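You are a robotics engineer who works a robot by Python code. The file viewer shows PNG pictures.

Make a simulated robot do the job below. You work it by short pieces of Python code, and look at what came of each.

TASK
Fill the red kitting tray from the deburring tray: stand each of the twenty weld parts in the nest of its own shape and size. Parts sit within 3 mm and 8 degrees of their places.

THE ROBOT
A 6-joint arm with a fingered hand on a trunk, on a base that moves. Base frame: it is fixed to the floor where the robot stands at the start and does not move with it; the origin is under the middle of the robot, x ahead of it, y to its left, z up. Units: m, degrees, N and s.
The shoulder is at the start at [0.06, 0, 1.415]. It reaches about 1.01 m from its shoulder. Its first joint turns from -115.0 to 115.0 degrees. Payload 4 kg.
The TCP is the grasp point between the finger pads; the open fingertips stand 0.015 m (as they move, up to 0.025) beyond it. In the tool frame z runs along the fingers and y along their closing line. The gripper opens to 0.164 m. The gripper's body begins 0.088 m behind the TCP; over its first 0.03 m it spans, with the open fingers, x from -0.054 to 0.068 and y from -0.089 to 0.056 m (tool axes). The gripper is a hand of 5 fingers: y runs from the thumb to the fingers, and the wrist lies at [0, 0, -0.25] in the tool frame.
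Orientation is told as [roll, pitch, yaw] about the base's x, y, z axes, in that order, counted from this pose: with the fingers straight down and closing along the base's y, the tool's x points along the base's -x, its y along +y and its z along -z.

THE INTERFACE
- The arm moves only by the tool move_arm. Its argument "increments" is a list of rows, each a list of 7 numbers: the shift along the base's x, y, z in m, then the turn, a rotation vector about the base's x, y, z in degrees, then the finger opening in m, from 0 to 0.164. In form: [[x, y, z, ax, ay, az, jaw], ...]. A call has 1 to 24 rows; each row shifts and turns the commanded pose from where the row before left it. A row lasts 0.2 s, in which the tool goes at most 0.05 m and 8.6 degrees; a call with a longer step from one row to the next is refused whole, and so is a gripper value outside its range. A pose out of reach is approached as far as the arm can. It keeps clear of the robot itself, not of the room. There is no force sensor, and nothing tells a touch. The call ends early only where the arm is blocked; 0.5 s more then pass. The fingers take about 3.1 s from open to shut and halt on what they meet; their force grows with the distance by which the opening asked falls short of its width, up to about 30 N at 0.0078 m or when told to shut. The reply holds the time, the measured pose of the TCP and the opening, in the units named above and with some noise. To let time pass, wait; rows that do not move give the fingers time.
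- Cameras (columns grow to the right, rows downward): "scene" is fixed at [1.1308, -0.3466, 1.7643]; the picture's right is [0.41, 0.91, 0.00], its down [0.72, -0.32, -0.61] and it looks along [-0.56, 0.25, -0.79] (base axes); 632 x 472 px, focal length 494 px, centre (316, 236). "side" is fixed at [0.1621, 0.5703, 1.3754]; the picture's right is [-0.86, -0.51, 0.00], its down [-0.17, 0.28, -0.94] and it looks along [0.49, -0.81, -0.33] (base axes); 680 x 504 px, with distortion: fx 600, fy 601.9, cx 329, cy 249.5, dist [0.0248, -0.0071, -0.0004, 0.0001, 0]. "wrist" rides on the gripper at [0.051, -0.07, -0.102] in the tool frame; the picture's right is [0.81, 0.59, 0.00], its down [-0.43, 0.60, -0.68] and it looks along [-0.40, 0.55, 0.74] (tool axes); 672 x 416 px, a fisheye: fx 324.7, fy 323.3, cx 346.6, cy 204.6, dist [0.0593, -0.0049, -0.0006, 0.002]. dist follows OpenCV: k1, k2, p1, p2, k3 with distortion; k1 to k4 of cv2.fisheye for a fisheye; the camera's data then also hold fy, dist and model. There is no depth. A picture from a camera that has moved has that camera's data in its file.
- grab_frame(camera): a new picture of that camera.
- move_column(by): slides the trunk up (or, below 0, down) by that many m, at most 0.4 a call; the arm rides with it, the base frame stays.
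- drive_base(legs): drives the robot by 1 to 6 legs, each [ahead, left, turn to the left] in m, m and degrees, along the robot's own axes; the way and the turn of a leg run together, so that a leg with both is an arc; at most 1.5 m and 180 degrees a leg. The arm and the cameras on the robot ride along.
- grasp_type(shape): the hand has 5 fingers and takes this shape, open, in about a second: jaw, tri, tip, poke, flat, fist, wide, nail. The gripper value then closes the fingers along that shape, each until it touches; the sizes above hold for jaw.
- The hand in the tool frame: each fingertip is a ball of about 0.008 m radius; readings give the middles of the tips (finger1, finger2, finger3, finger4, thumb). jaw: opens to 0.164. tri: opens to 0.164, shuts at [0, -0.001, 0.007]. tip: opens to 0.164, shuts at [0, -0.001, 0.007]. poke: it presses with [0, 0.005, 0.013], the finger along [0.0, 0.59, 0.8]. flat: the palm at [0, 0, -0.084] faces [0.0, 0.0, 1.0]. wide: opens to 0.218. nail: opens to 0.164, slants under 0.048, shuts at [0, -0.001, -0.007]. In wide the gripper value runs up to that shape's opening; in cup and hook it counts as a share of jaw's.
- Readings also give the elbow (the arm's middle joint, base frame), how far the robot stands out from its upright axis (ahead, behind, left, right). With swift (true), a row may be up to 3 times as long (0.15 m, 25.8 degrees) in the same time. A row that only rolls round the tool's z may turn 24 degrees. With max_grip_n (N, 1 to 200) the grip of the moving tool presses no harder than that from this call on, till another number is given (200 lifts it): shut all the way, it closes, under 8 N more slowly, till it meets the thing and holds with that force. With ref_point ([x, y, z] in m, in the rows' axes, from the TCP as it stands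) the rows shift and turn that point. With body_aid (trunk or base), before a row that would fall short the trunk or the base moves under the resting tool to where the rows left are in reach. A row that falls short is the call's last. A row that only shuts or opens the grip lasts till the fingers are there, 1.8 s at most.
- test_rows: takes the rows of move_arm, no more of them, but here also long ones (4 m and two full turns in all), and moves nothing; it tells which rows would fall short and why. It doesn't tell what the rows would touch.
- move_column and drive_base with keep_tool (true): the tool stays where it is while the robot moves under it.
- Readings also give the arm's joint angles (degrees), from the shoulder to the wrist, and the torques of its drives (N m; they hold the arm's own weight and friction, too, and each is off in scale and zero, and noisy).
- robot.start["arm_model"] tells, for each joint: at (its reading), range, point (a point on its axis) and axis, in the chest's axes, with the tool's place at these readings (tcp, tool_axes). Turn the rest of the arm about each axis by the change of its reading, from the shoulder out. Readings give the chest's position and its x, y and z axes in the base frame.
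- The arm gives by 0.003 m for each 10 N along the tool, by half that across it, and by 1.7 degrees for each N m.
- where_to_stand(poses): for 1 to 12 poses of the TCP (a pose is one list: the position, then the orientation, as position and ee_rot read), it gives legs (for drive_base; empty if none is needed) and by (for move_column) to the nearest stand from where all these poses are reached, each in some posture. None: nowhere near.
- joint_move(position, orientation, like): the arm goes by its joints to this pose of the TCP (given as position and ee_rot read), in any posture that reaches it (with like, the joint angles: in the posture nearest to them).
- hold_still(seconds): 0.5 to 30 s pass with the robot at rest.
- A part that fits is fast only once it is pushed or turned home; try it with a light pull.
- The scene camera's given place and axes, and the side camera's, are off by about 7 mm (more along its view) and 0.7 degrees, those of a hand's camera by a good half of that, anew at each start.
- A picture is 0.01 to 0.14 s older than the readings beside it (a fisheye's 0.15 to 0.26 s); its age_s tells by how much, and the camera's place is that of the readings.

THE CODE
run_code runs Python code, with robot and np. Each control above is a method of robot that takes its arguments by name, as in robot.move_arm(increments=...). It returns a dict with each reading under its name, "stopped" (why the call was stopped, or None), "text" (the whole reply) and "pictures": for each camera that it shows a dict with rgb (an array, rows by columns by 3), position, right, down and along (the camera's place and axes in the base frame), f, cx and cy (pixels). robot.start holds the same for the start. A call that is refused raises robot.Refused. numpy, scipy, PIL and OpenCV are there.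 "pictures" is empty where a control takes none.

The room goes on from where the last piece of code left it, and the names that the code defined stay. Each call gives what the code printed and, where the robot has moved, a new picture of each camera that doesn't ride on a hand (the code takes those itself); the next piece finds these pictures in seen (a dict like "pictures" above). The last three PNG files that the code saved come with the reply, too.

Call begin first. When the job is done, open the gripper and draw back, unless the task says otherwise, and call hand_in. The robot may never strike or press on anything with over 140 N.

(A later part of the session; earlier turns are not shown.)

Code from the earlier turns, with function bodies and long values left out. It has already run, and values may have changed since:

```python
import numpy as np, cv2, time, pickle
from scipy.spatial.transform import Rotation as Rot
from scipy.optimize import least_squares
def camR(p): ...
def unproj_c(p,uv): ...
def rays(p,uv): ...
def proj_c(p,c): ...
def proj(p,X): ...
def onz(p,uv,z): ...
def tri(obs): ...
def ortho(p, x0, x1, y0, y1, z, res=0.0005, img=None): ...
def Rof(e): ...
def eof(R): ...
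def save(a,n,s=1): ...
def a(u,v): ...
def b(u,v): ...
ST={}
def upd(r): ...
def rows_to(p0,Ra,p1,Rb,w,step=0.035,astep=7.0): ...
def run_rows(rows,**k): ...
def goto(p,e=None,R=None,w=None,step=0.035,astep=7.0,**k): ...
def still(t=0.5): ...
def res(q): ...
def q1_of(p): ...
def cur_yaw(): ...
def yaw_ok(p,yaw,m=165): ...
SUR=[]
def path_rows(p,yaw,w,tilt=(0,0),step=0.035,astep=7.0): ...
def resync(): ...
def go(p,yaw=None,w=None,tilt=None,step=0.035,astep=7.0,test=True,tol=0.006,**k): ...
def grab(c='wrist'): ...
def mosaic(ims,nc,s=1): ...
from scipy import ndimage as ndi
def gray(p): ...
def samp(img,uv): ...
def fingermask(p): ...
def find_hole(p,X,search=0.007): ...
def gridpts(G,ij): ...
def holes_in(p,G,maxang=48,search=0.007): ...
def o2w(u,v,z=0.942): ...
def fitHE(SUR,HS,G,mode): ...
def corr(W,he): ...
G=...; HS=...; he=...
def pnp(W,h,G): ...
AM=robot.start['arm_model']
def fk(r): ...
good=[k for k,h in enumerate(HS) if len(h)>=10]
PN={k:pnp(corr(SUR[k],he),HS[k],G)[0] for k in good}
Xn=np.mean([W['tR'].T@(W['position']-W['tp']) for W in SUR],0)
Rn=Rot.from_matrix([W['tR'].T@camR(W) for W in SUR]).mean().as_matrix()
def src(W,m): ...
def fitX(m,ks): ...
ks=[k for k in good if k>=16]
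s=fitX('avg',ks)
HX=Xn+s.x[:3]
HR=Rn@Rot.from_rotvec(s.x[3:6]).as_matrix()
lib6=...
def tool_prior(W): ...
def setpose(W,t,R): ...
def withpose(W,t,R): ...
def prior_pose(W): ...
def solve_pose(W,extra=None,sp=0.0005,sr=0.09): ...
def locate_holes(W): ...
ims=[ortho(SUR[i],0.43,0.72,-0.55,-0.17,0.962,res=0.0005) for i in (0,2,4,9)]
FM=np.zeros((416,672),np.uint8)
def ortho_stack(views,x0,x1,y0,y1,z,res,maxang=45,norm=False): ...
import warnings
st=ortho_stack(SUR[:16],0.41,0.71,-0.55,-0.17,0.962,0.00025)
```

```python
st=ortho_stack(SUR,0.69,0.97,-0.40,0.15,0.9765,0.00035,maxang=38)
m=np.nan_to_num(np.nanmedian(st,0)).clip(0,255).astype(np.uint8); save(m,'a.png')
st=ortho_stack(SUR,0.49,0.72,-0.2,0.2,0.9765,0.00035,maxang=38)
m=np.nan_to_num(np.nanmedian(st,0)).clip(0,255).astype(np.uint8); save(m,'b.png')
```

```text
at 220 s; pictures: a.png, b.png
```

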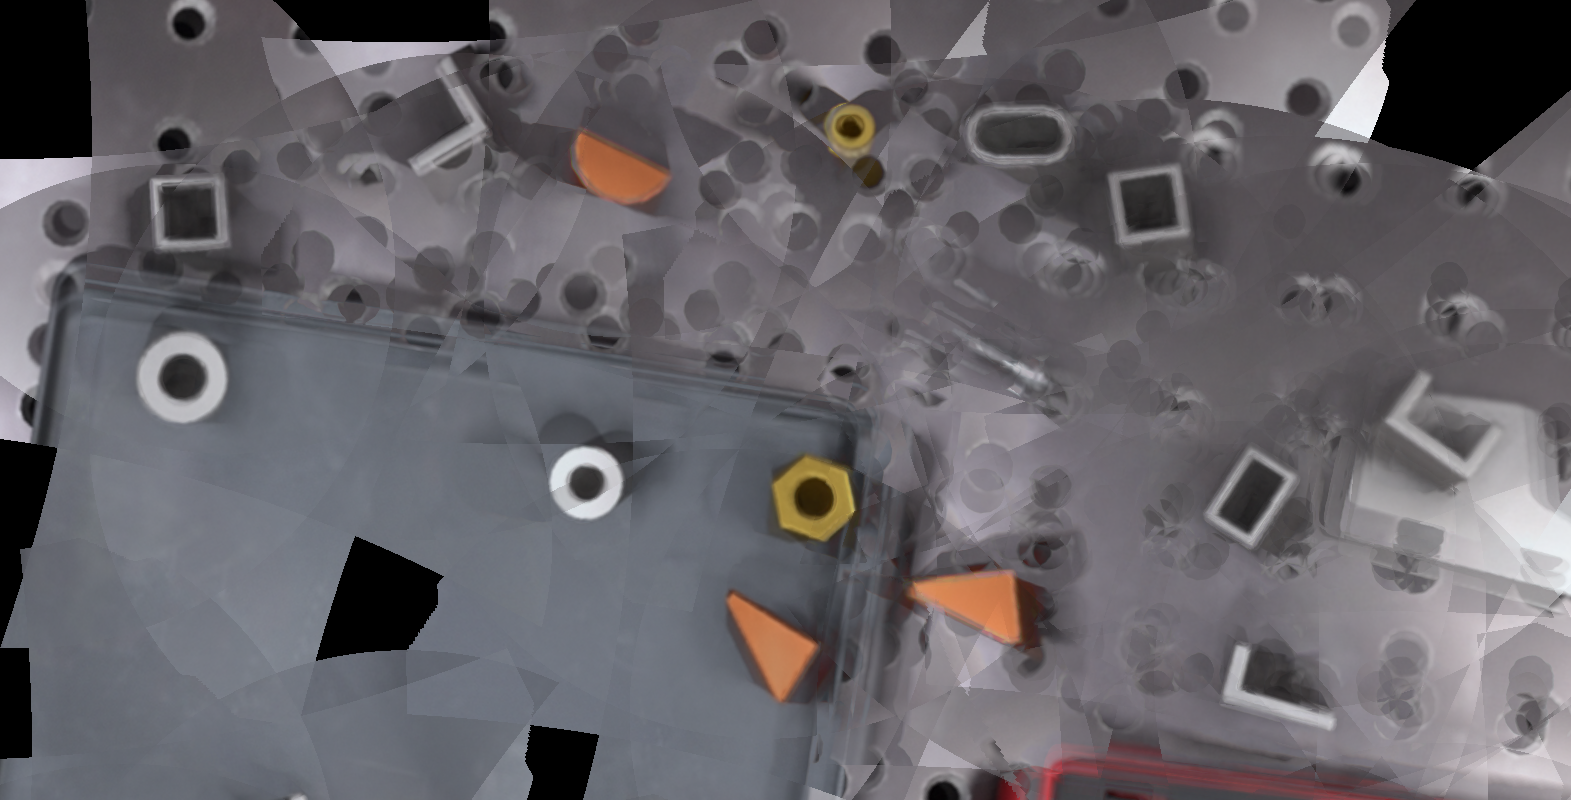

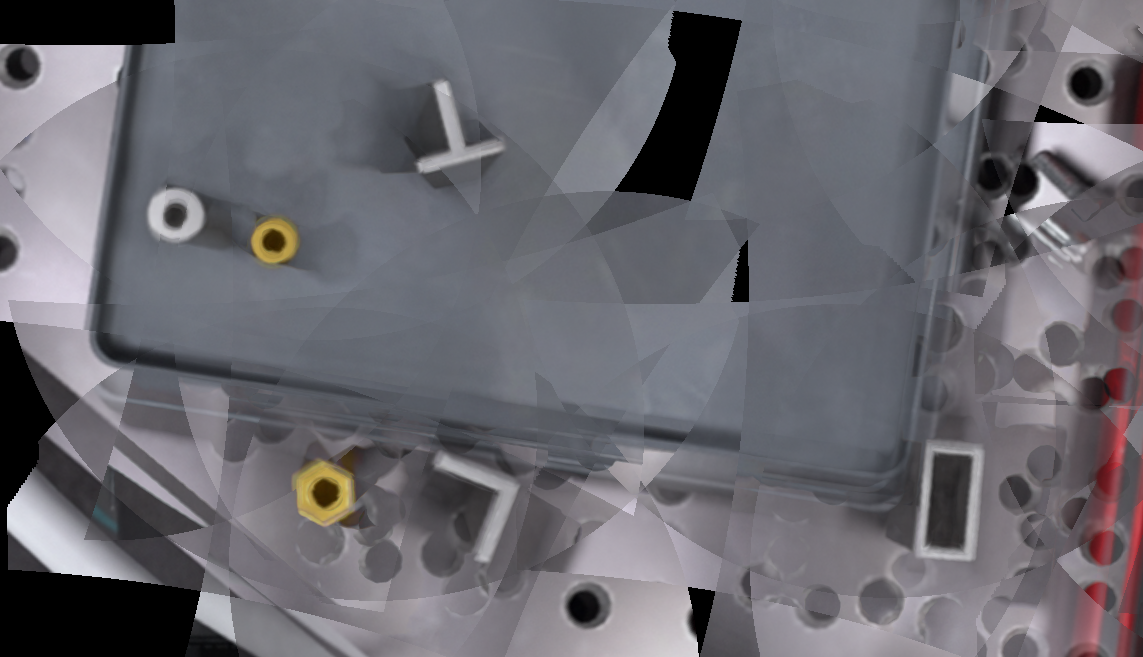

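```python
lib7=r'''
def poly(kind,d):
    d=np.array(d,float)*1e-3
    if kind=='circ': t=np.arange(32)*np.pi/16; return d[0]/2*np.c_[np.cos(t),np.sin(t)]
    if kind=='rect': a,b=d[:2]/2; return np.array([(-a,-b),(a,-b),(a,b),(-a,b)])
    if kind=='hex': t=np.arange(6)*np.pi/3; return d[0]/np.sqrt(3)*np.c_[np.cos(t),np.sin(t)]
    if kind=='tri':
        a,b,t,t2=d; return np.array([(0,0),(a,0),(a,t),(t2,b),(0,b)])-[a/3,b/3]
    if kind=='L': a,b,t=d; return np.array([(0,0),(a,0),(a,t),(t,t),(t,b),(0,b)])-[a/2,b/2]
    if kind=='T': a,b,t=d; return np.array([(0,-b/2),(t,-b/2),(t,-t/2),(a,-t/2),(a,t/2),(t,t/2),(t,b/2),(0,b/2)])-[a/2,0]
    if kind=='U': a,b,t=d; return np.array([(0,-b/2),(a,-b/2),(a,t-b/2),(t,t-b/2),(t,b/2-t),(a,b/2-t),(a,b/2),(0,b/2)])-[a/2,0]
    if kind=='half':
        D,h=d; r=D/2; c=h-r; t0=np.arccos(np.clip(-c/r,-1,1)); t=np.linspace(-t0,t0,19); return np.c_[c+r*np.cos(t)-h/2,r*np.sin(t)]
    if kind=='oval':
        a,b=d; t=np.linspace(-np.pi/2,np.pi/2,13); h=np.c_[(a-b)/2+b/2*np.cos(t),b/2*np.sin(t)]; return np.vstack([h,-h])
SYM={'circ':0,'rect':180,'hex':60,'tri':360,'L':360,'T':360,'U':360,'half':360,'oval':180}
def rot2(a): a=np.radians(a); return np.array([[np.cos(a),-np.sin(a)],[np.sin(a),np.cos(a)]])
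def wpoly(o): return poly(o['kind'],o['d'])@rot2(o['th']).T+o['xy']
def layout(P,ds=0.002,margin=0.0012):
    E=np.roll(P,-1,0)-P; L=np.linalg.norm(E,axis=1); T=E/L[:,None]; idx=[];fr=[]
    for i in range(len(P)):
        m0=margin if T[i]@T[i-1]<0.85 else 0; m1=margin if T[i]@T[(i+1)%len(P)]<0.85 else 0
        if L[i]-m0-m1<=0.0002:
            if L[i]>0.0022: idx.append(i); fr.append(.5)
            continue
        n=max(1,int(round((L[i]-m0-m1)/ds)))
        for k in range(n): idx.append(i); fr.append((m0+(k+.5)/n*(L[i]-m0-m1))/L[i])
    return np.array(idx),np.array(fr)
def pts_on(P,lay):
    i,f=lay; E=np.roll(P,-1,0)-P; T=E/np.linalg.norm(E,axis=1)[:,None]
    return P[i]+E[i]*f[:,None],np.c_[T[i,1],-T[i,0]]
def chan(W,mode):
    k='ch_'+mode
    if k not in W:
        a=W['rgb'].astype(np.float32)
        if mode=='nest': W[k]=np.clip(a[...,1]-0.4*np.maximum(a[...,0]-a[...,1],0),0,None)[...,None]
        else: W[k]=a
    return W[k]
def edges(W,X,N,L,mode,gmin,sign=0,maxang=52):
    # X,N: 3D points and outward normals; returns index, measured pixel, image normal, strength
    d=X-W['position']; ang=np.degrees(np.arccos(-d[:,2]/np.linalg.norm(d,axis=1)))
    uv=proj(W,X); Tn=np.cross(np.array([0,0,1.]),N) if not isinstance(N,tuple) else None
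    un=(proj(W,X+N*1e-4)-uv)/1e-4; ut=(proj(W,X+Tn*1e-4)-uv)/1e-4; ut/=np.linalg.norm(ut,axis=1)[:,None]
    n=np.c_[ut[:,1],-ut[:,0]]; sc=np.sum(n*un,1); n*=np.sign(sc)[:,None]; sc=abs(sc)
    H,Wd=W['rgb'].shape[:2]; M=W.get('mask',FM if W.get('model')=='fisheye' else np.zeros((H,Wd),np.uint8))
    ok=(ang<maxang)&(uv[:,0]>4)&(uv[:,0]<Wd-5)&(uv[:,1]>4)&(uv[:,1]<H-5)&((d@camR(W)[:,2])>0)
    ii=np.where(ok)[0]; ii=ii[M[uv[ii,1].round().astype(int),uv[ii,0].round().astype(int)]==0]
    if len(ii)==0: return ii,np.zeros((0,2)),np.zeros((0,2)),np.zeros(0)
    Lp=np.maximum(L*sc[ii],1.2); m=int(np.ceil((Lp.max()+2)/0.25)); ss=np.arange(-m,m+1)*0.25
    img=chan(W,mode); v=0
    for o in (-0.8,0,0.8):
        Q=(uv[ii,None]+n[ii,None]*ss[None,:,None]+ut[ii,None]*o).astype(np.float32)
        v=v+cv2.remap(img,Q[...,0],Q[...,1],cv2.INTER_CUBIC,borderMode=cv2.BORDER_REPLICATE).reshape(len(ii),len(ss),-1)/3
    g=ndi.gaussian_filter1d(v,2.0,axis=1,order=1)*4
    g=np.sqrt((g**2).mean(2)) if sign==0 else sign*g.mean(2)
    pk=(g[:,1:-1]>=g[:,:-2])&(g[:,1:-1]>g[:,2:])&(abs(ss[None,1:-1])<=Lp[:,None])
    scr=np.where(pk,g[:,1:-1]*np.exp(-0.5*(ss[None,1:-1]/Lp[:,None])**2),-1); k=scr.argmax(1)+1; j=np.arange(len(ii))
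    good=(scr.max(1)>0)&(g[j,k]>gmin)
    den=g[j,k-1]-2*g[j,k]+g[j,k+1]; off=ss[k]+0.25*0.5*(g[j,k-1]-g[j,k+1])/np.minimum(den,-1e-9)
    return ii[good],(uv[ii]+n[ii]*off[:,None])[good],n[ii][good],g[j,k][good]
def obj_pts(o,lay):
    P,N=pts_on(wpoly(o),lay); return np.c_[P,np.full(len(P),o['z'])],np.c_[N,np.zeros(len(N))]
def fit_obj(o,views,free='xytzd',Ls=(0.003,0.002,0.0012,0.0008),mode='rgb',sign=0,gmin=6,maxang=45):
    o=dict(o); nd=len(o['d'])
    for L in Ls:
        lay=layout(wpoly(o)); X,N=obj_pts(o,lay); obs=[]
        for W in views:
            e=edges(W,X,N,L,mode,gmin,sign,maxang)
            if len(e[0])>=4: obs.append((W,camR(W),e))
        if not obs: o['n']=0; return o
        mask=np.array([c in free for c in 'xytz'+'d'*nd]); 
        if o['kind']=='circ': mask[2]=False
        def mk(q):
            v=np.zeros(4+nd); v[mask]=q; u=dict(o); u['xy']=o['xy']+v[:2]*1e-3; u['th']=o['th']+v[2]; u['z']=o['z']+v[3]*1e-3; u['d']=np.array(o['d'])+v[4:]; return u
        def f(q):
            X,_=obj_pts(mk(q),lay)
            return np.concatenate([np.sum((proj_c(W,(X[e[0]]-W['position'])@R)-e[1])*e[2],1) for W,R,e in obs]+[q*0.05])
        s=least_squares(f,np.zeros(mask.sum()),loss='cauchy',f_scale=max(0.3,L*300)); o=mk(s.x)
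    o['n']=len(s.fun); o['nv']=len(obs); o['rms']=1.48*np.median(abs(s.fun)); return o
def draw(im,uv,col=(0,255,0),closed=True,th=1):
    cv2.polylines(im,[np.round(np.array(uv)*16).astype(np.int32)],closed,col,th,cv2.LINE_AA,4)
def ostr(n,o): return '%-7s %s th %7.1f z %.4f d %s n %s/%s rms %.2f'%(n,np.round(o['xy'],4),o['th'],o['z'],np.round(o['d'],2),o.get('n'),o.get('nv'),o.get('rms',0))
'''
open('lib7.py','w').write(lib7); exec(lib7)
def N_(kind,u,v,th,d): return dict(kind=kind,xy=np.array([0.71-v*0.00025,-0.17-u*0.00025]),th=th,d=np.array(d,float),z=0.9614)
t=-7.5
NEST={'U':N_('U',298,173,90+t,(23.5,37,6)),'tri1':N_('tri',556,228,t,(36.5,24.5,4,2)),'c32':N_('circ',794,240,0,(33.5,)),'sq1':N_('rect',1042,272,t+45,(26,26)),
'Lun':N_('L',1288,305,-90+t,(41,21.5,6)),'c16a':N_('circ',269,404,0,(17.3,)),'rectL':N_('rect',516,436,90+t,(41,21.5)),'half':N_('half',762,468,-90+t,(37,19)),
'L1':N_('L',1010,503,90+t,(31,31,6)),'hexS':N_('hex',1257,535,t,(20,)),'hexB':N_('hex',238,633,30+t,(27.5,)),'T':N_('T',485,667,180+t,(31,31,6)),'sq2':N_('rect',732,699,t,(26,26)),
'c20':N_('circ',980,731,0,(21,)),'oval':N_('oval',1227,765,t,(39,21.5)),'L2':N_('L',208,864,-90+t,(31,31,6)),'c26':N_('circ',455,895,0,(27,)),'rectS':N_('rect',702,930,t,(31,21.3)),
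'tri2':N_('tri',975,950,90+t,(36.5,24.5,4,2)),'c16b':N_('circ',1196,993,0,(17.3,))}
TV=SUR[:20]+SUR[28:36]
for n in NEST: NEST[n]=fit_obj(NEST[n],TV,mode='nest',sign=1,gmin=5); print(ostr(n,NEST[n]))
st=ortho_stack(SUR[:16],0.41,0.71,-0.55,-0.17,0.9614,0.00025); im=np.nan_to_num(np.nanmedian(st,0)).clip(0,255).astype(np.uint8)
for o in NEST.values():
    P=wpoly(o); draw(im,np.c_[(-0.17-P[:,1])/0.00025-.5,(0.71-P[:,0])/0.00025-.5])
save(im,'a.png')
```

```text
U       [ 0.6665 -0.2446] th    82.4 z 0.9623 d [23.11 37.12  6.13] n 473/10 rms 0.30
tri1    [ 0.6517 -0.3098] th    -7.5 z 0.9624 d [37.08 25.06  4.88  4.78] n 392/10 rms 0.26
c32     [ 0.6502 -0.3684] th     0.0 z 0.9621 d [33.23] n 418/11 rms 0.38
sq1     [ 0.6421 -0.4302] th    37.4 z 0.9620 d [26.18 26.24] n 239/7 rms 0.29
Lun     [ 0.634 -0.492] th   -97.5 z 0.9622 d [41.08 21.08  6.16] n 254/6 rms 0.23
c16a    [ 0.6091 -0.237 ] th     0.0 z 0.9623 d [17.05] n 239/8 rms 0.32
rectL   [ 0.6008 -0.2988] th    82.6 z 0.9622 d [41.11 21.29] n 443/12 rms 0.31
half    [ 0.5927 -0.3605] th   -97.5 z 0.9623 d [36.81 18.84] n 502/13 rms 0.37
L1      [ 0.5846 -0.4226] th    82.5 z 0.9621 d [31.09 31.22  6.22] n 365/9 rms 0.32
hexS    [ 0.5764 -0.4844] th    -7.9 z 0.9620 d [20.34] n 177/7 rms 0.30
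hexB    [ 0.5515 -0.2294] th    22.7 z 0.9622 d [27.99] n 352/10 rms 0.29
T       [ 0.5433 -0.2913] th   172.5 z 0.9622 d [31.07 31.01  6.11] n 442/10 rms 0.37
sq2     [ 0.5351 -0.353 ] th    -7.6 z 0.9622 d [26.31 26.14] n 385/12 rms 0.43
c20     [ 0.5269 -0.4151] th     0.0 z 0.9624 d [21.] n 241/10 rms 0.47
oval    [ 0.5187 -0.4769] th    -7.9 z 0.9623 d [38.77 21.19] n 193/6 rms 0.35
L2      [ 0.494  -0.2218] th   -97.5 z 0.9622 d [31.06 31.11  6.18] n 323/8 rms 0.28
c26     [ 0.4858 -0.2837] th     0.0 z 0.9623 d [27.03] n 198/8 rms 0.42
rectS   [ 0.4775 -0.3454] th    -7.4 z 0.9620 d [30.94 21.95] n 237/7 rms 0.43
tri2    [ 0.4726 -0.4141] th    82.4 z 0.9623 d [36.92 25.15  5.05  4.86] n 267/7 rms 0.41
c16b    [ 0.4611 -0.4691] th     0.0 z 0.9622 d [17.07] n 104/4 rms 0.28
at 220 s; pictures: a.png
```

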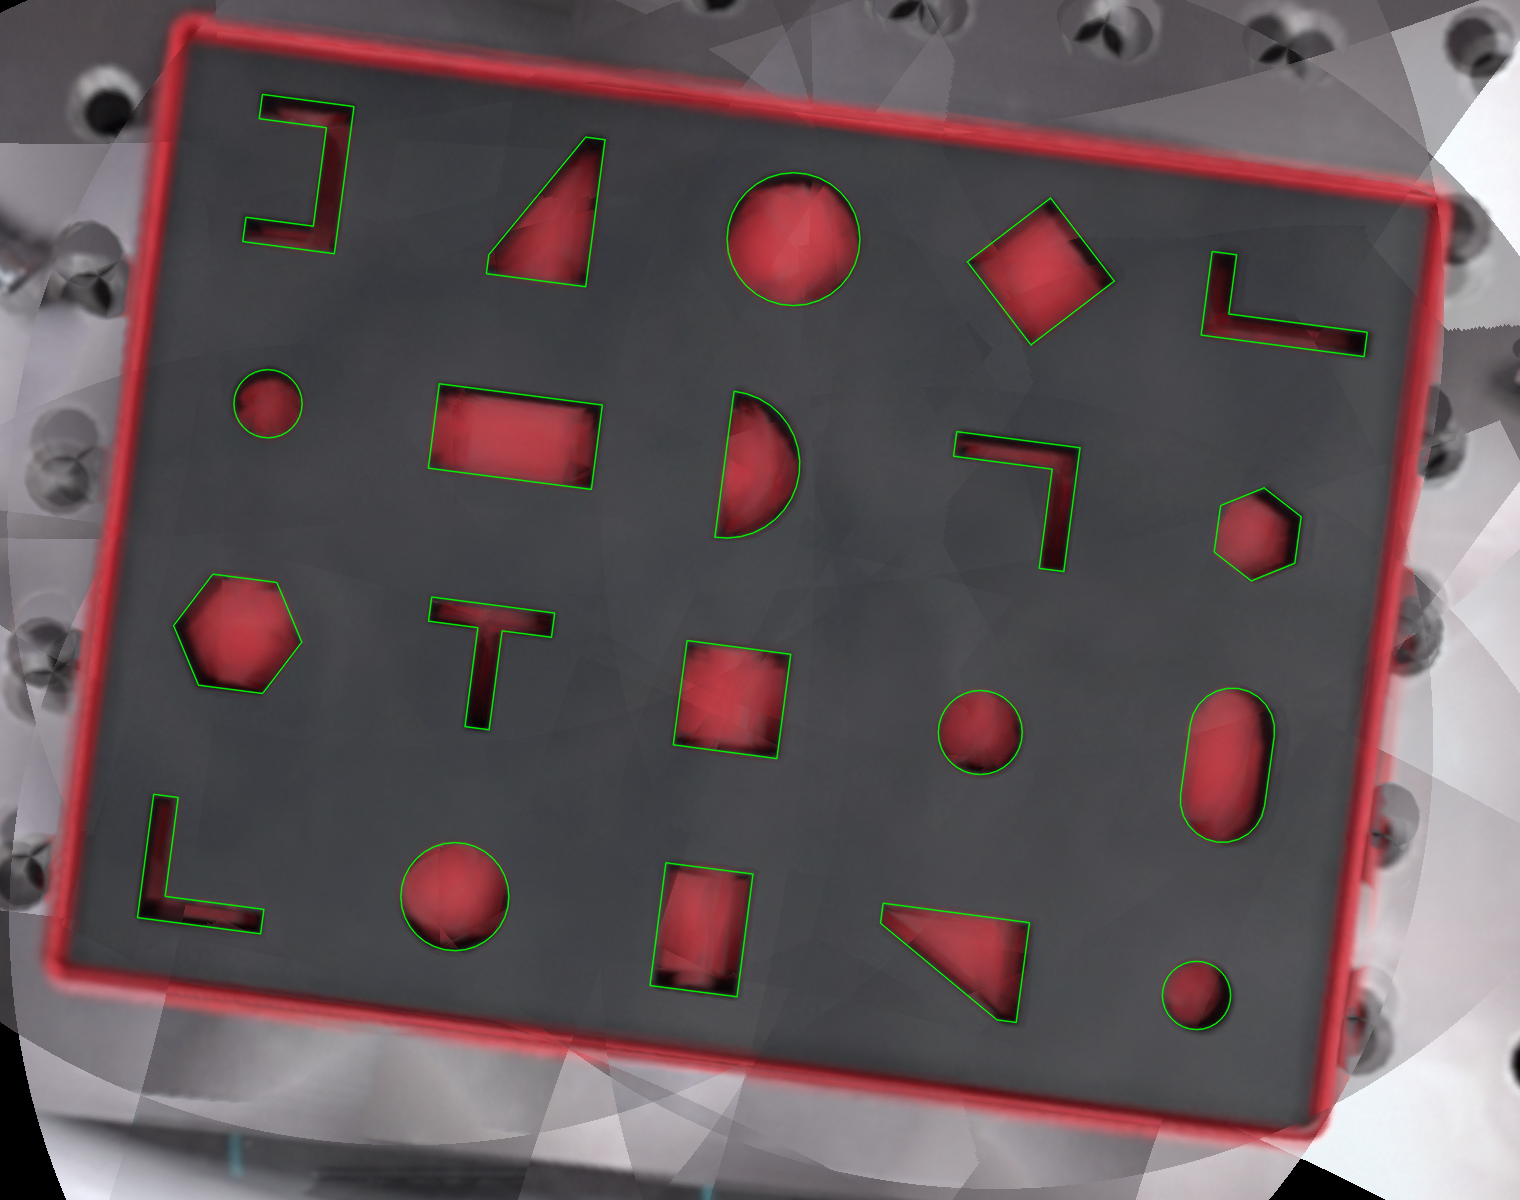

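```python
lib8=r'''
def nest_samples(names):
    X=[];N=[]
    for n in names:
        o=NEST[n]; a,b=obj_pts(o,layout(wpoly(o),0.003)); X.append(a); N.append(b)
    return np.vstack(X),np.vstack(N)
def locate_nests(W,names=None,Ls=(0.0015,0.0008),maxang=55):
    X,N=nest_samples(list(NEST) if names is None else names)
    for L in Ls:
        e=edges(W,X,N,L,'nest',5,1,maxang)
        if len(e[0])<15: return 0,0
        def extra(t,R): return np.sum((proj_c(W,(X[e[0]]-t)@R)-e[1])*e[2],1)/0.35
        s=solve_pose(W,extra)
    return len(e[0]),1.48*np.median(abs(s.fun[-len(e[0]):]))*0.35
'''
open('lib8.py','w').write(lib8); exec(lib8)
TVi=list(range(20))+list(range(28,36))+[53,54]
for it in range(3):
    q=[locate_nests(SUR[k]) for k in TVi]
    for n in NEST: NEST[n]=fit_obj(NEST[n],[SUR[k] for k in TVi],mode='nest',sign=1,gmin=5,Ls=(0.0008,))
print(np.round(q,2).T)
for n in NEST: print(ostr(n,NEST[n]))
def P_(kind,u,v,th,d,im='a',z=0.9755):
    xy=np.array([0.97-v*0.00035,0.15-u*0.00035]) if im=='a' else np.array([0.72-v*0.00035,0.2-u*0.00035])
    return dict(kind=kind,xy=xy,th=th,d=np.array(d,float),z=z)
zt=0.9775
PART={'sqA':P_('rect',189,212,2,(25,25)),'LA':P_('L',437,122,30,(30,30,5)),'half':P_('half',618,172,153,(36,18)),'brassA':P_('circ',850,128,0,(16,)),'oval':P_('oval',1019,134,90,(38,20)),
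'sqB':P_('rect',1150,204,8,(25,25)),'c32':P_('circ',183,377,0,(32,),z=zt),'c26':P_('circ',586,483,0,(26,),z=zt),'hexB':P_('hex',814,498,10,(27,),z=zt),'triA':P_('tri',777,645,58,(36,24,4,4),z=zt),
'triB':P_('tri',982,603,97,(36,24,4,4)),'rectS':P_('rect',1252,498,-35,(30,20)),'U':P_('U',1446,420,-36,(22,36,5),z=0.9785),'Lun':P_('L',1286,686,-106,(40,20,5)),
'T':P_('T',451,122,17,(30,30,5),'b',zt),'c20':P_('circ',176,215,0,(20,),'b',zt),'brassB':P_('circ',274,241,0,(16,),'b',zt),'hexS':P_('hex',324,492,-3,(19,),'b'),'LB':P_('L',463,507,66,(30,30,5),'b'),'rectL':P_('rect',949,500,-3,(40,20),'b')}
for n in PART: PART[n]=fit_obj(PART[n],SUR,Ls=(0.003,0.003,0.002,0.0012,0.0008),free='xytz'); PART[n]=fit_obj(PART[n],SUR,Ls=(0.0012,0.0008)); print(ostr(n,PART[n]))
def show_obj(o,views,res=0.0002,h=0.03,med=True):
    x,y=o['xy']; st=ortho_stack(views,x-h,x+h,y-h,y+h,o['z'],res,maxang=42)
    im=np.nan_to_num(np.nanmedian(st,0)).clip(0,255).astype(np.uint8); P=wpoly(o)
    draw(im,np.c_[(y+h-P[:,1])/res-.5,(x+h-P[:,0])/res-.5]); return im
save(mosaic([show_obj(o,SUR) for o in PART.values()],5),'a.png')
```

```text
[[256.   296.   407.   454.   495.   281.   210.   306.   442.   437.   215.   274.   246.   345.   520.   343.    17.   204.   201.   102.    59.    74.
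   32.     0.    78.     0.   175.   193.   419.   418.  ]
 [  0.19   0.26   0.26   0.25   0.24   0.22   0.2    0.24   0.22   0.19   0.21   0.18   0.22   0.27   0.24   0.23   0.23   0.28   0.3    0.27   0.32   0.32
    0.26   0.     0.18   0.     0.23   0.32   0.38   0.42]]
U       [ 0.6665 -0.2446] th    82.4 z 0.9622 d [23.06 37.1   6.1 ] n 591/12 rms 0.25
tri1    [ 0.6517 -0.3098] th    -7.5 z 0.9622 d [37.09 25.01  4.9   4.8 ] n 486/12 rms 0.21
c32     [ 0.6502 -0.3683] th     0.0 z 0.9621 d [33.03] n 559/13 rms 0.29
sq1     [ 0.6421 -0.4302] th    37.4 z 0.9621 d [26.12 26.18] n 299/8 rms 0.18
Lun     [ 0.6339 -0.4921] th   -97.4 z 0.9621 d [41.09 21.24  6.15] n 261/6 rms 0.14
c16a    [ 0.609 -0.237] th     0.0 z 0.9622 d [17.08] n 246/9 rms 0.19
rectL   [ 0.6008 -0.2988] th    82.5 z 0.9621 d [41.12 21.16] n 502/12 rms 0.24
half    [ 0.5927 -0.3606] th   -97.6 z 0.9621 d [36.77 18.84] n 558/14 rms 0.24
L1      [ 0.5846 -0.4226] th    82.5 z 0.9621 d [31.16 31.09  6.2 ] n 390/10 rms 0.15
hexS    [ 0.5763 -0.4845] th    -7.3 z 0.9621 d [20.26] n 188/7 rms 0.18
hexB    [ 0.5515 -0.2294] th    22.5 z 0.9620 d [28.02] n 351/10 rms 0.19
T       [ 0.5433 -0.2912] th   172.4 z 0.9621 d [31.12 31.13  6.13] n 447/10 rms 0.18
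sq2     [ 0.5352 -0.3531] th    -7.5 z 0.9621 d [26.16 26.19] n 387/12 rms 0.22
c20     [ 0.527 -0.415] th     0.0 z 0.9622 d [21.09] n 257/10 rms 0.19
oval    [ 0.5188 -0.4768] th    -7.8 z 0.9621 d [38.8  21.17] n 196/6 rms 0.17
L2      [ 0.4939 -0.2218] th   -97.5 z 0.9622 d [31.11 31.12  6.14] n 330/9 rms 0.25
c26     [ 0.4858 -0.2837] th     0.0 z 0.9623 d [27.06] n 200/8 rms 0.19
rectS   [ 0.4776 -0.3455] th    -7.6 z 0.9622 d [31.09 21.18] n 243/7 rms 0.17
tri2    [ 0.4728 -0.414 ] th    82.5 z 0.9623 d [37.22 25.09  4.81  4.87] n 282/7 rms 0.20
c16b    [ 0.4613 -0.4692] th     0.0 z 0.9622 d [17.1] n 116/4 rms 0.19
sqA     [0.896  0.0837] th     3.3 z 0.9739 d [24.63 24.9 ] n 181/4 rms 0.31
LA      [ 0.9258 -0.0033] th    31.3 z 0.9739 d [30.14 30.16  4.77] n 206/7 rms 0.20
half    [ 0.9091 -0.0649] th   153.5 z 0.9738 d [35.08 17.49] n 229/6 rms 0.36
brassA  [ 0.9248 -0.1475] th     0.0 z 0.9738 d [15.77] n 243/8 rms 0.43
oval    [ 0.9237 -0.2069] th    91.0 z 0.9737 d [37.5 19.6] n 305/9 rms 0.39
sqB     [ 0.8999 -0.2522] th     8.6 z 0.9739 d [24.77 24.96] n 327/8 rms 0.31
c32     [0.8381 0.086 ] th     0.0 z 0.9781 d [31.53] n 260/4 rms 0.27
c26     [ 0.8014 -0.0557] th     0.0 z 0.9779 d [25.56] n 179/6 rms 0.40
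hexB    [ 0.7956 -0.1347] th    11.7 z 0.9778 d [26.55] n 216/7 rms 0.25
triA    [ 0.7438 -0.1223] th    58.6 z 0.9778 d [35.46 23.85  3.72  3.74] n 283/6 rms 0.30
triB    [ 0.7605 -0.1928] th    96.4 z 0.9740 d [35.63 24.1   3.84  3.76] n 549/14 rms 0.31
rectS   [ 0.7968 -0.2879] th   -33.1 z 0.9735 d [29.48 19.84] n 528/12 rms 0.24
U       [ 0.8205 -0.3553] th   -35.4 z 0.9778 d [21.45 35.95  4.8 ] n 734/13 rms 0.30
Lun     [ 0.7289 -0.2996] th  -105.3 z 0.9738 d [39.93 19.62  4.99] n 513/10 rms 0.30
T       [0.6772 0.0424] th    14.4 z 0.9780 d [29.76 29.74  4.89] n 266/6 rms 0.48
c20     [0.645  0.1381] th     0.0 z 0.9783 d [19.37] n 124/5 rms 0.36
brassB  [0.6355 0.1039] th     0.0 z 0.9778 d [15.49] n 212/7 rms 0.56
hexS    [0.5467 0.0866] th     0.9 z 0.9734 d [18.57] n 145/6 rms 0.48
LB      [0.5422 0.0373] th    69.0 z 0.9741 d [29.63 29.94  4.85] n 239/6 rms 0.25
rectL   [ 0.5444 -0.1327] th    -5.1 z 0.9738 d [39.47 19.88] n 256/5 rms 0.31
at 220 s; pictures: a.png
```

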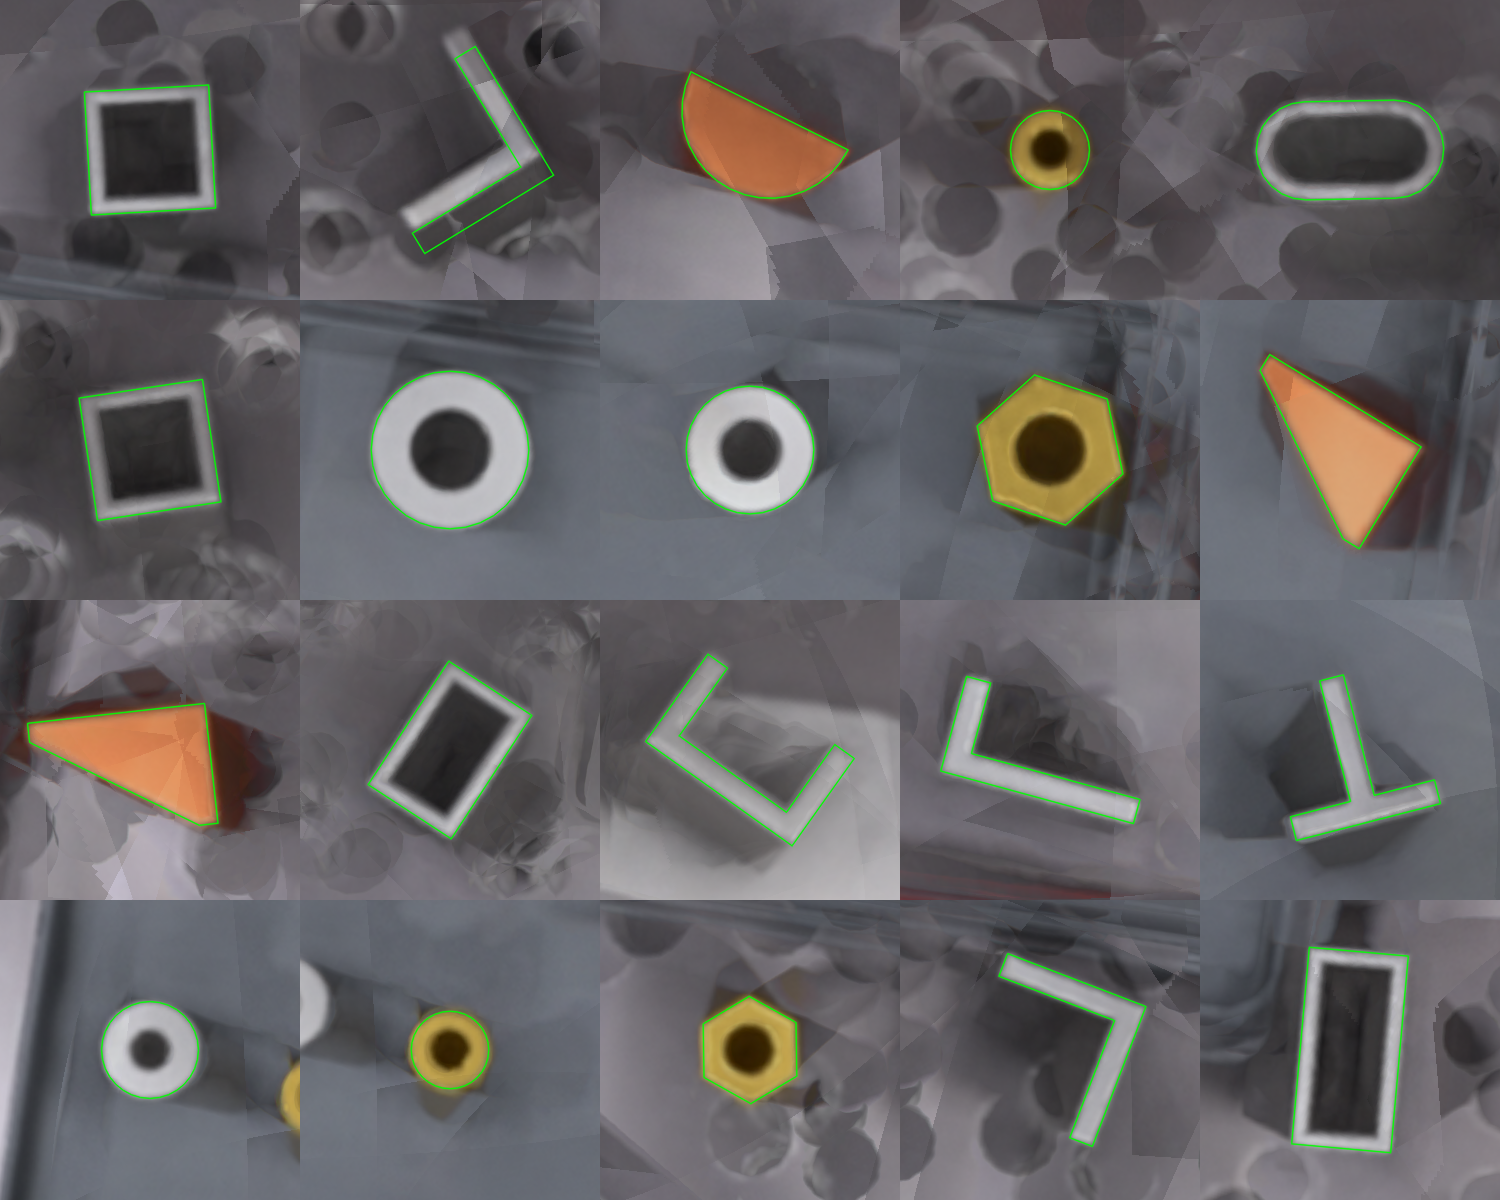

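```python
o=PART['LA']; o['xy']=o['xy']+rot2(o['th'])@[0.0048,0]; PART['LA']=fit_obj(o,SUR,Ls=(0.0015,0.0012,0.0008)); print(ostr('LA',PART['LA']))
go([0.72,-0.02,1.08],-90)
upd(robot.grasp_type(shape='tri')); ST['wc']=0.164
lib9=r'''
def grip(w,n=2,**k):
    ST['wc']=w; return run_rows([[0,0,0,0,0,0,w]]*n,**k)
def cam_tool(W): return withpose(W,HX,HR)
def ball_outline(C,c,r=0.008):
    d=c-C['position']; L=np.linalg.norm(d); d=d/L; a=np.cross(d,[0,0,1.]); a/=np.linalg.norm(a); b=np.cross(d,a); t=np.arange(40)*np.pi/20
    return proj(C,c-d*r*r/L+r*np.sqrt(1-(r/L)**2)*(np.outer(np.cos(t),a)+np.outer(np.sin(t),b)))
def crop(W,cx,cy,h,s):
    M=np.array([[s,0,(h-cx)*s],[0,s,(h-cy)*s]],float); im=cv2.warpAffine(W['rgb'],M,(2*h*s,2*h*s),flags=cv2.INTER_CUBIC)
    return im,(lambda uv:(np.array(uv)-[cx-h,cy-h])*s)
'''
open('lib9.py','w').write(lib9); exec(lib9)
FT=[];ims=[]
for w in [0.05,0.035,0.022,0.012,0.006,0.0]:
    grip(w); still(0.6); W=grab(); FT.append(W); ft=np.array(ST['r']['fingertips']); print(w,ST['w'],ft.ravel()*1000)
    im,T=crop(W,345,185,85,3); C=cam_tool(W)
    for i in (1,2,4): draw(im,T(ball_outline(C,ft[i])),(255,255,0))
    ims.append(im)
save(mosaic(ims,3),'a.png')
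```

```text
LA      [ 0.9299 -0.001 ] th    31.3 z 0.9740 d [30.   30.    4.95] n 311/7 rms 0.25
0.05 0.0505 [ 111.9  -37.1  -10.7   18.8   26.1    5.9  -18.7   26.2    6.7 -113.5  -35.6  -10.7   -0.1  -32.7    5.6]
0.035 0.034 [ 111.1  -35.7   -9.6   15.8   21.     6.3  -15.1   20.1    7.2 -112.8  -36.4  -11.6    0.3  -25.6    7.2]
0.022 0.0224 [ 112.3  -37.7  -10.3   12.    15.1    6.2  -10.8   15.1    7.1 -112.   -36.   -11.3    0.   -18.9    5.5]
0.012 0.0118 [ 112.3  -36.9  -11.2    7.9   10.5    6.5   -7.9   11.2    5.3 -113.   -36.1  -11.1   -0.3  -14.6    6.3]
0.006 0.0056 [ 112.8  -36.7  -10.7    7.3    9.     7.4   -8.3    9.2    7.1 -110.2  -35.2   -8.4    0.1  -10.8    6.8]
0.0 0.0 [ 98.9 -32.2   0.2   6.5   3.5   6.6  -5.2   4.3  10.6 -98.8 -32.2   1.7  -0.7  -3.8   5.5]
at 237 s; pictures: scene, side, a.png
```

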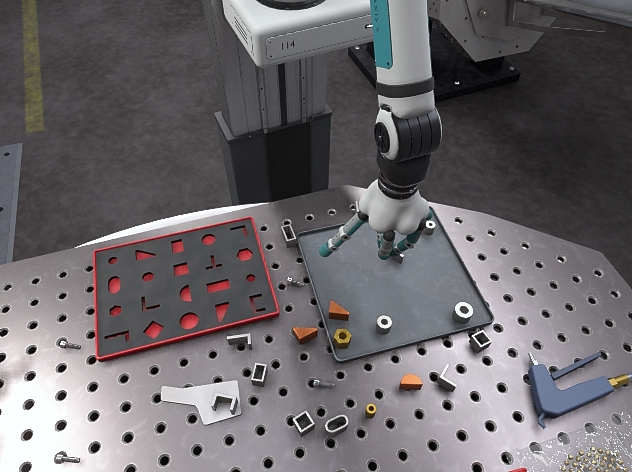

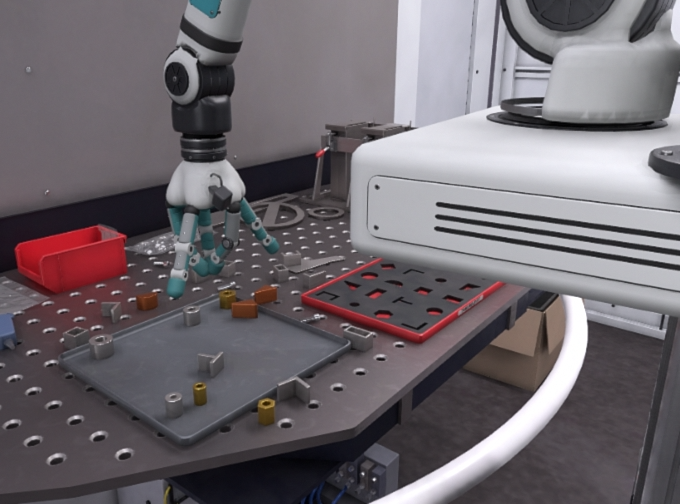

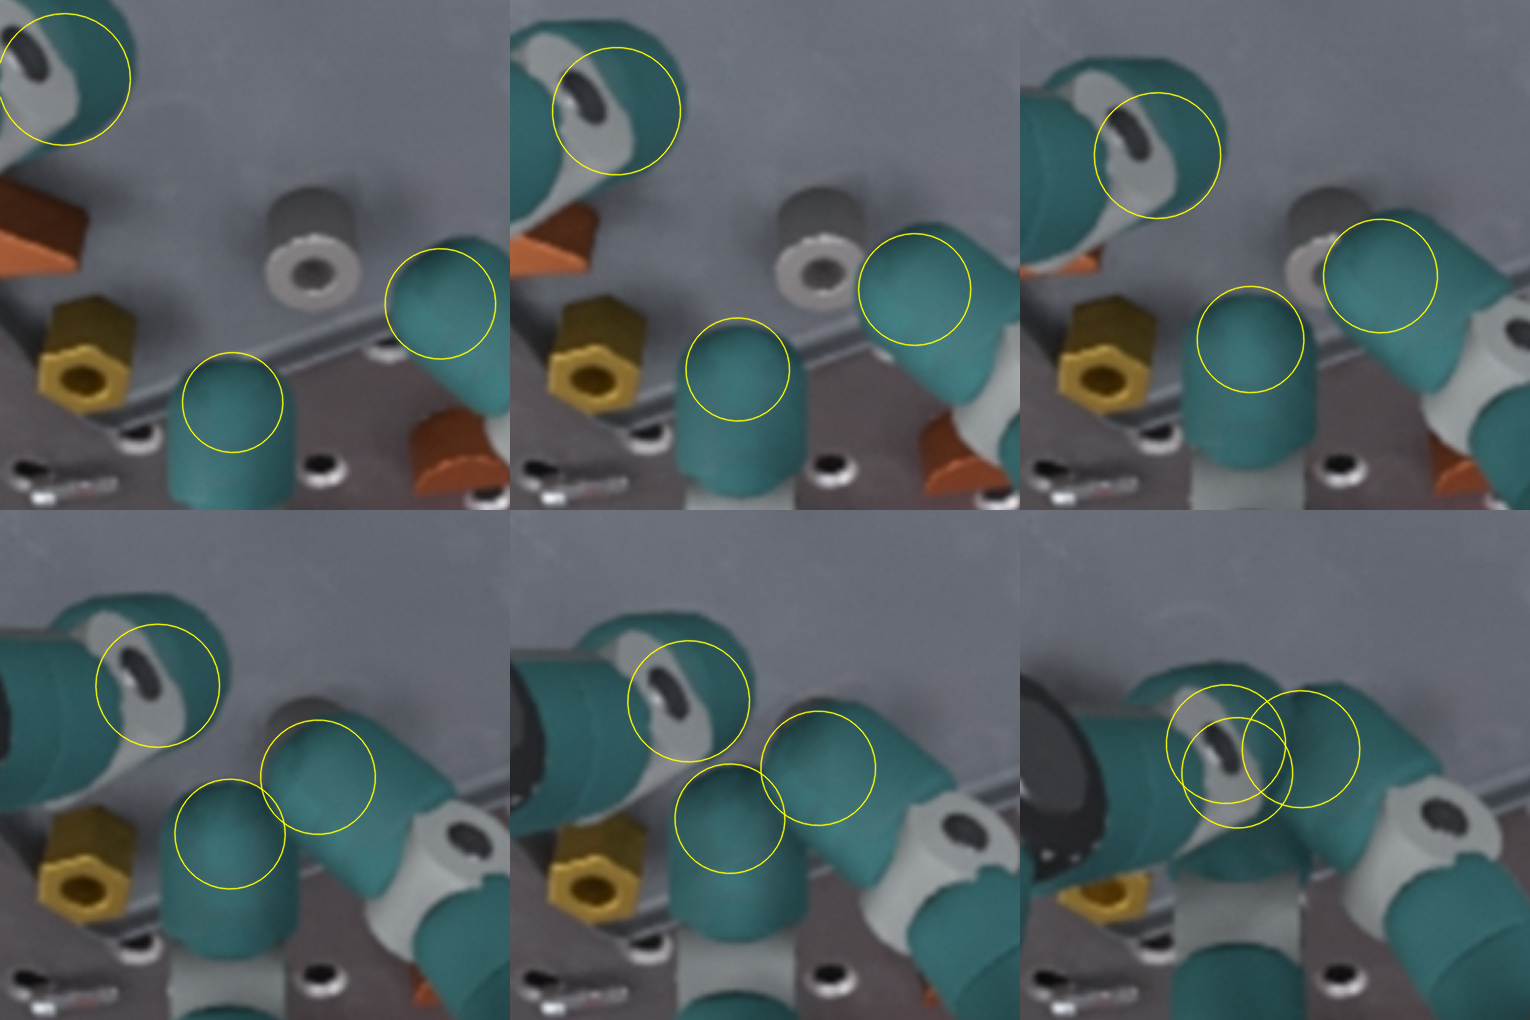

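```python
grip(0.04); 
ims=[]
for z in (0.956,0.959,0.962,0.965):
    st=ortho_stack(SUR,0.76,0.86,-0.19,-0.06,z,0.00035,maxang=45)
    ims.append(np.nan_to_num(np.nanmedian(st,0)).clip(0,255).astype(np.uint8))
for z in (0.959,0.961,0.963,0.965):
    st=ortho_stack(SUR,0.62,0.72,-0.31,-0.18,z,0.00035,maxang=45)
    ims.append(np.nan_to_num(np.nanmedian(st,0)).clip(0,255).astype(np.uint8))
save(mosaic(ims,4),'a.png')
st=ortho_stack(SUR,0.40,1.05,-0.62,0.30,0.961,0.0006,maxang=50)
save(np.nan_to_num(np.nanmedian(st,0)).clip(0,255).astype(np.uint8),'b.png')
# nest floor: far-side red edge
zs=[]
for n in ['c32','sq1','sq2','rectL','hexB','c26']:
    o=NEST[n]; X,N=obj_pts(o,layout(wpoly(o),0.002,0.004))
    for k in range(16):
        W=SUR[k]; d=X-W['position']; t=np.sum(d[:,:2]*N[:,:2],1)/-d[:,2]; ok=t>0.45
        if ok.sum()<3: continue
        Xf=X[ok].copy(); Xf[:,2]=0.9545
        e=edges(W,Xf,N[ok],0.002,'rgb',12)
        for i,uv in zip(e[0],e[1]):
            r=rays(W,uv)[0]; s=((Xf[i]-W['position'])@N[ok][i])/(r@N[ok][i]); zs.append(W['position'][2]+s*r[2])
print(len(zs),np.percentile(zs,[10,50,90]))
```

```text
657 [0.9547 0.955  0.9553]
at 238 s; pictures: scene, side, a.png, b.png
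```

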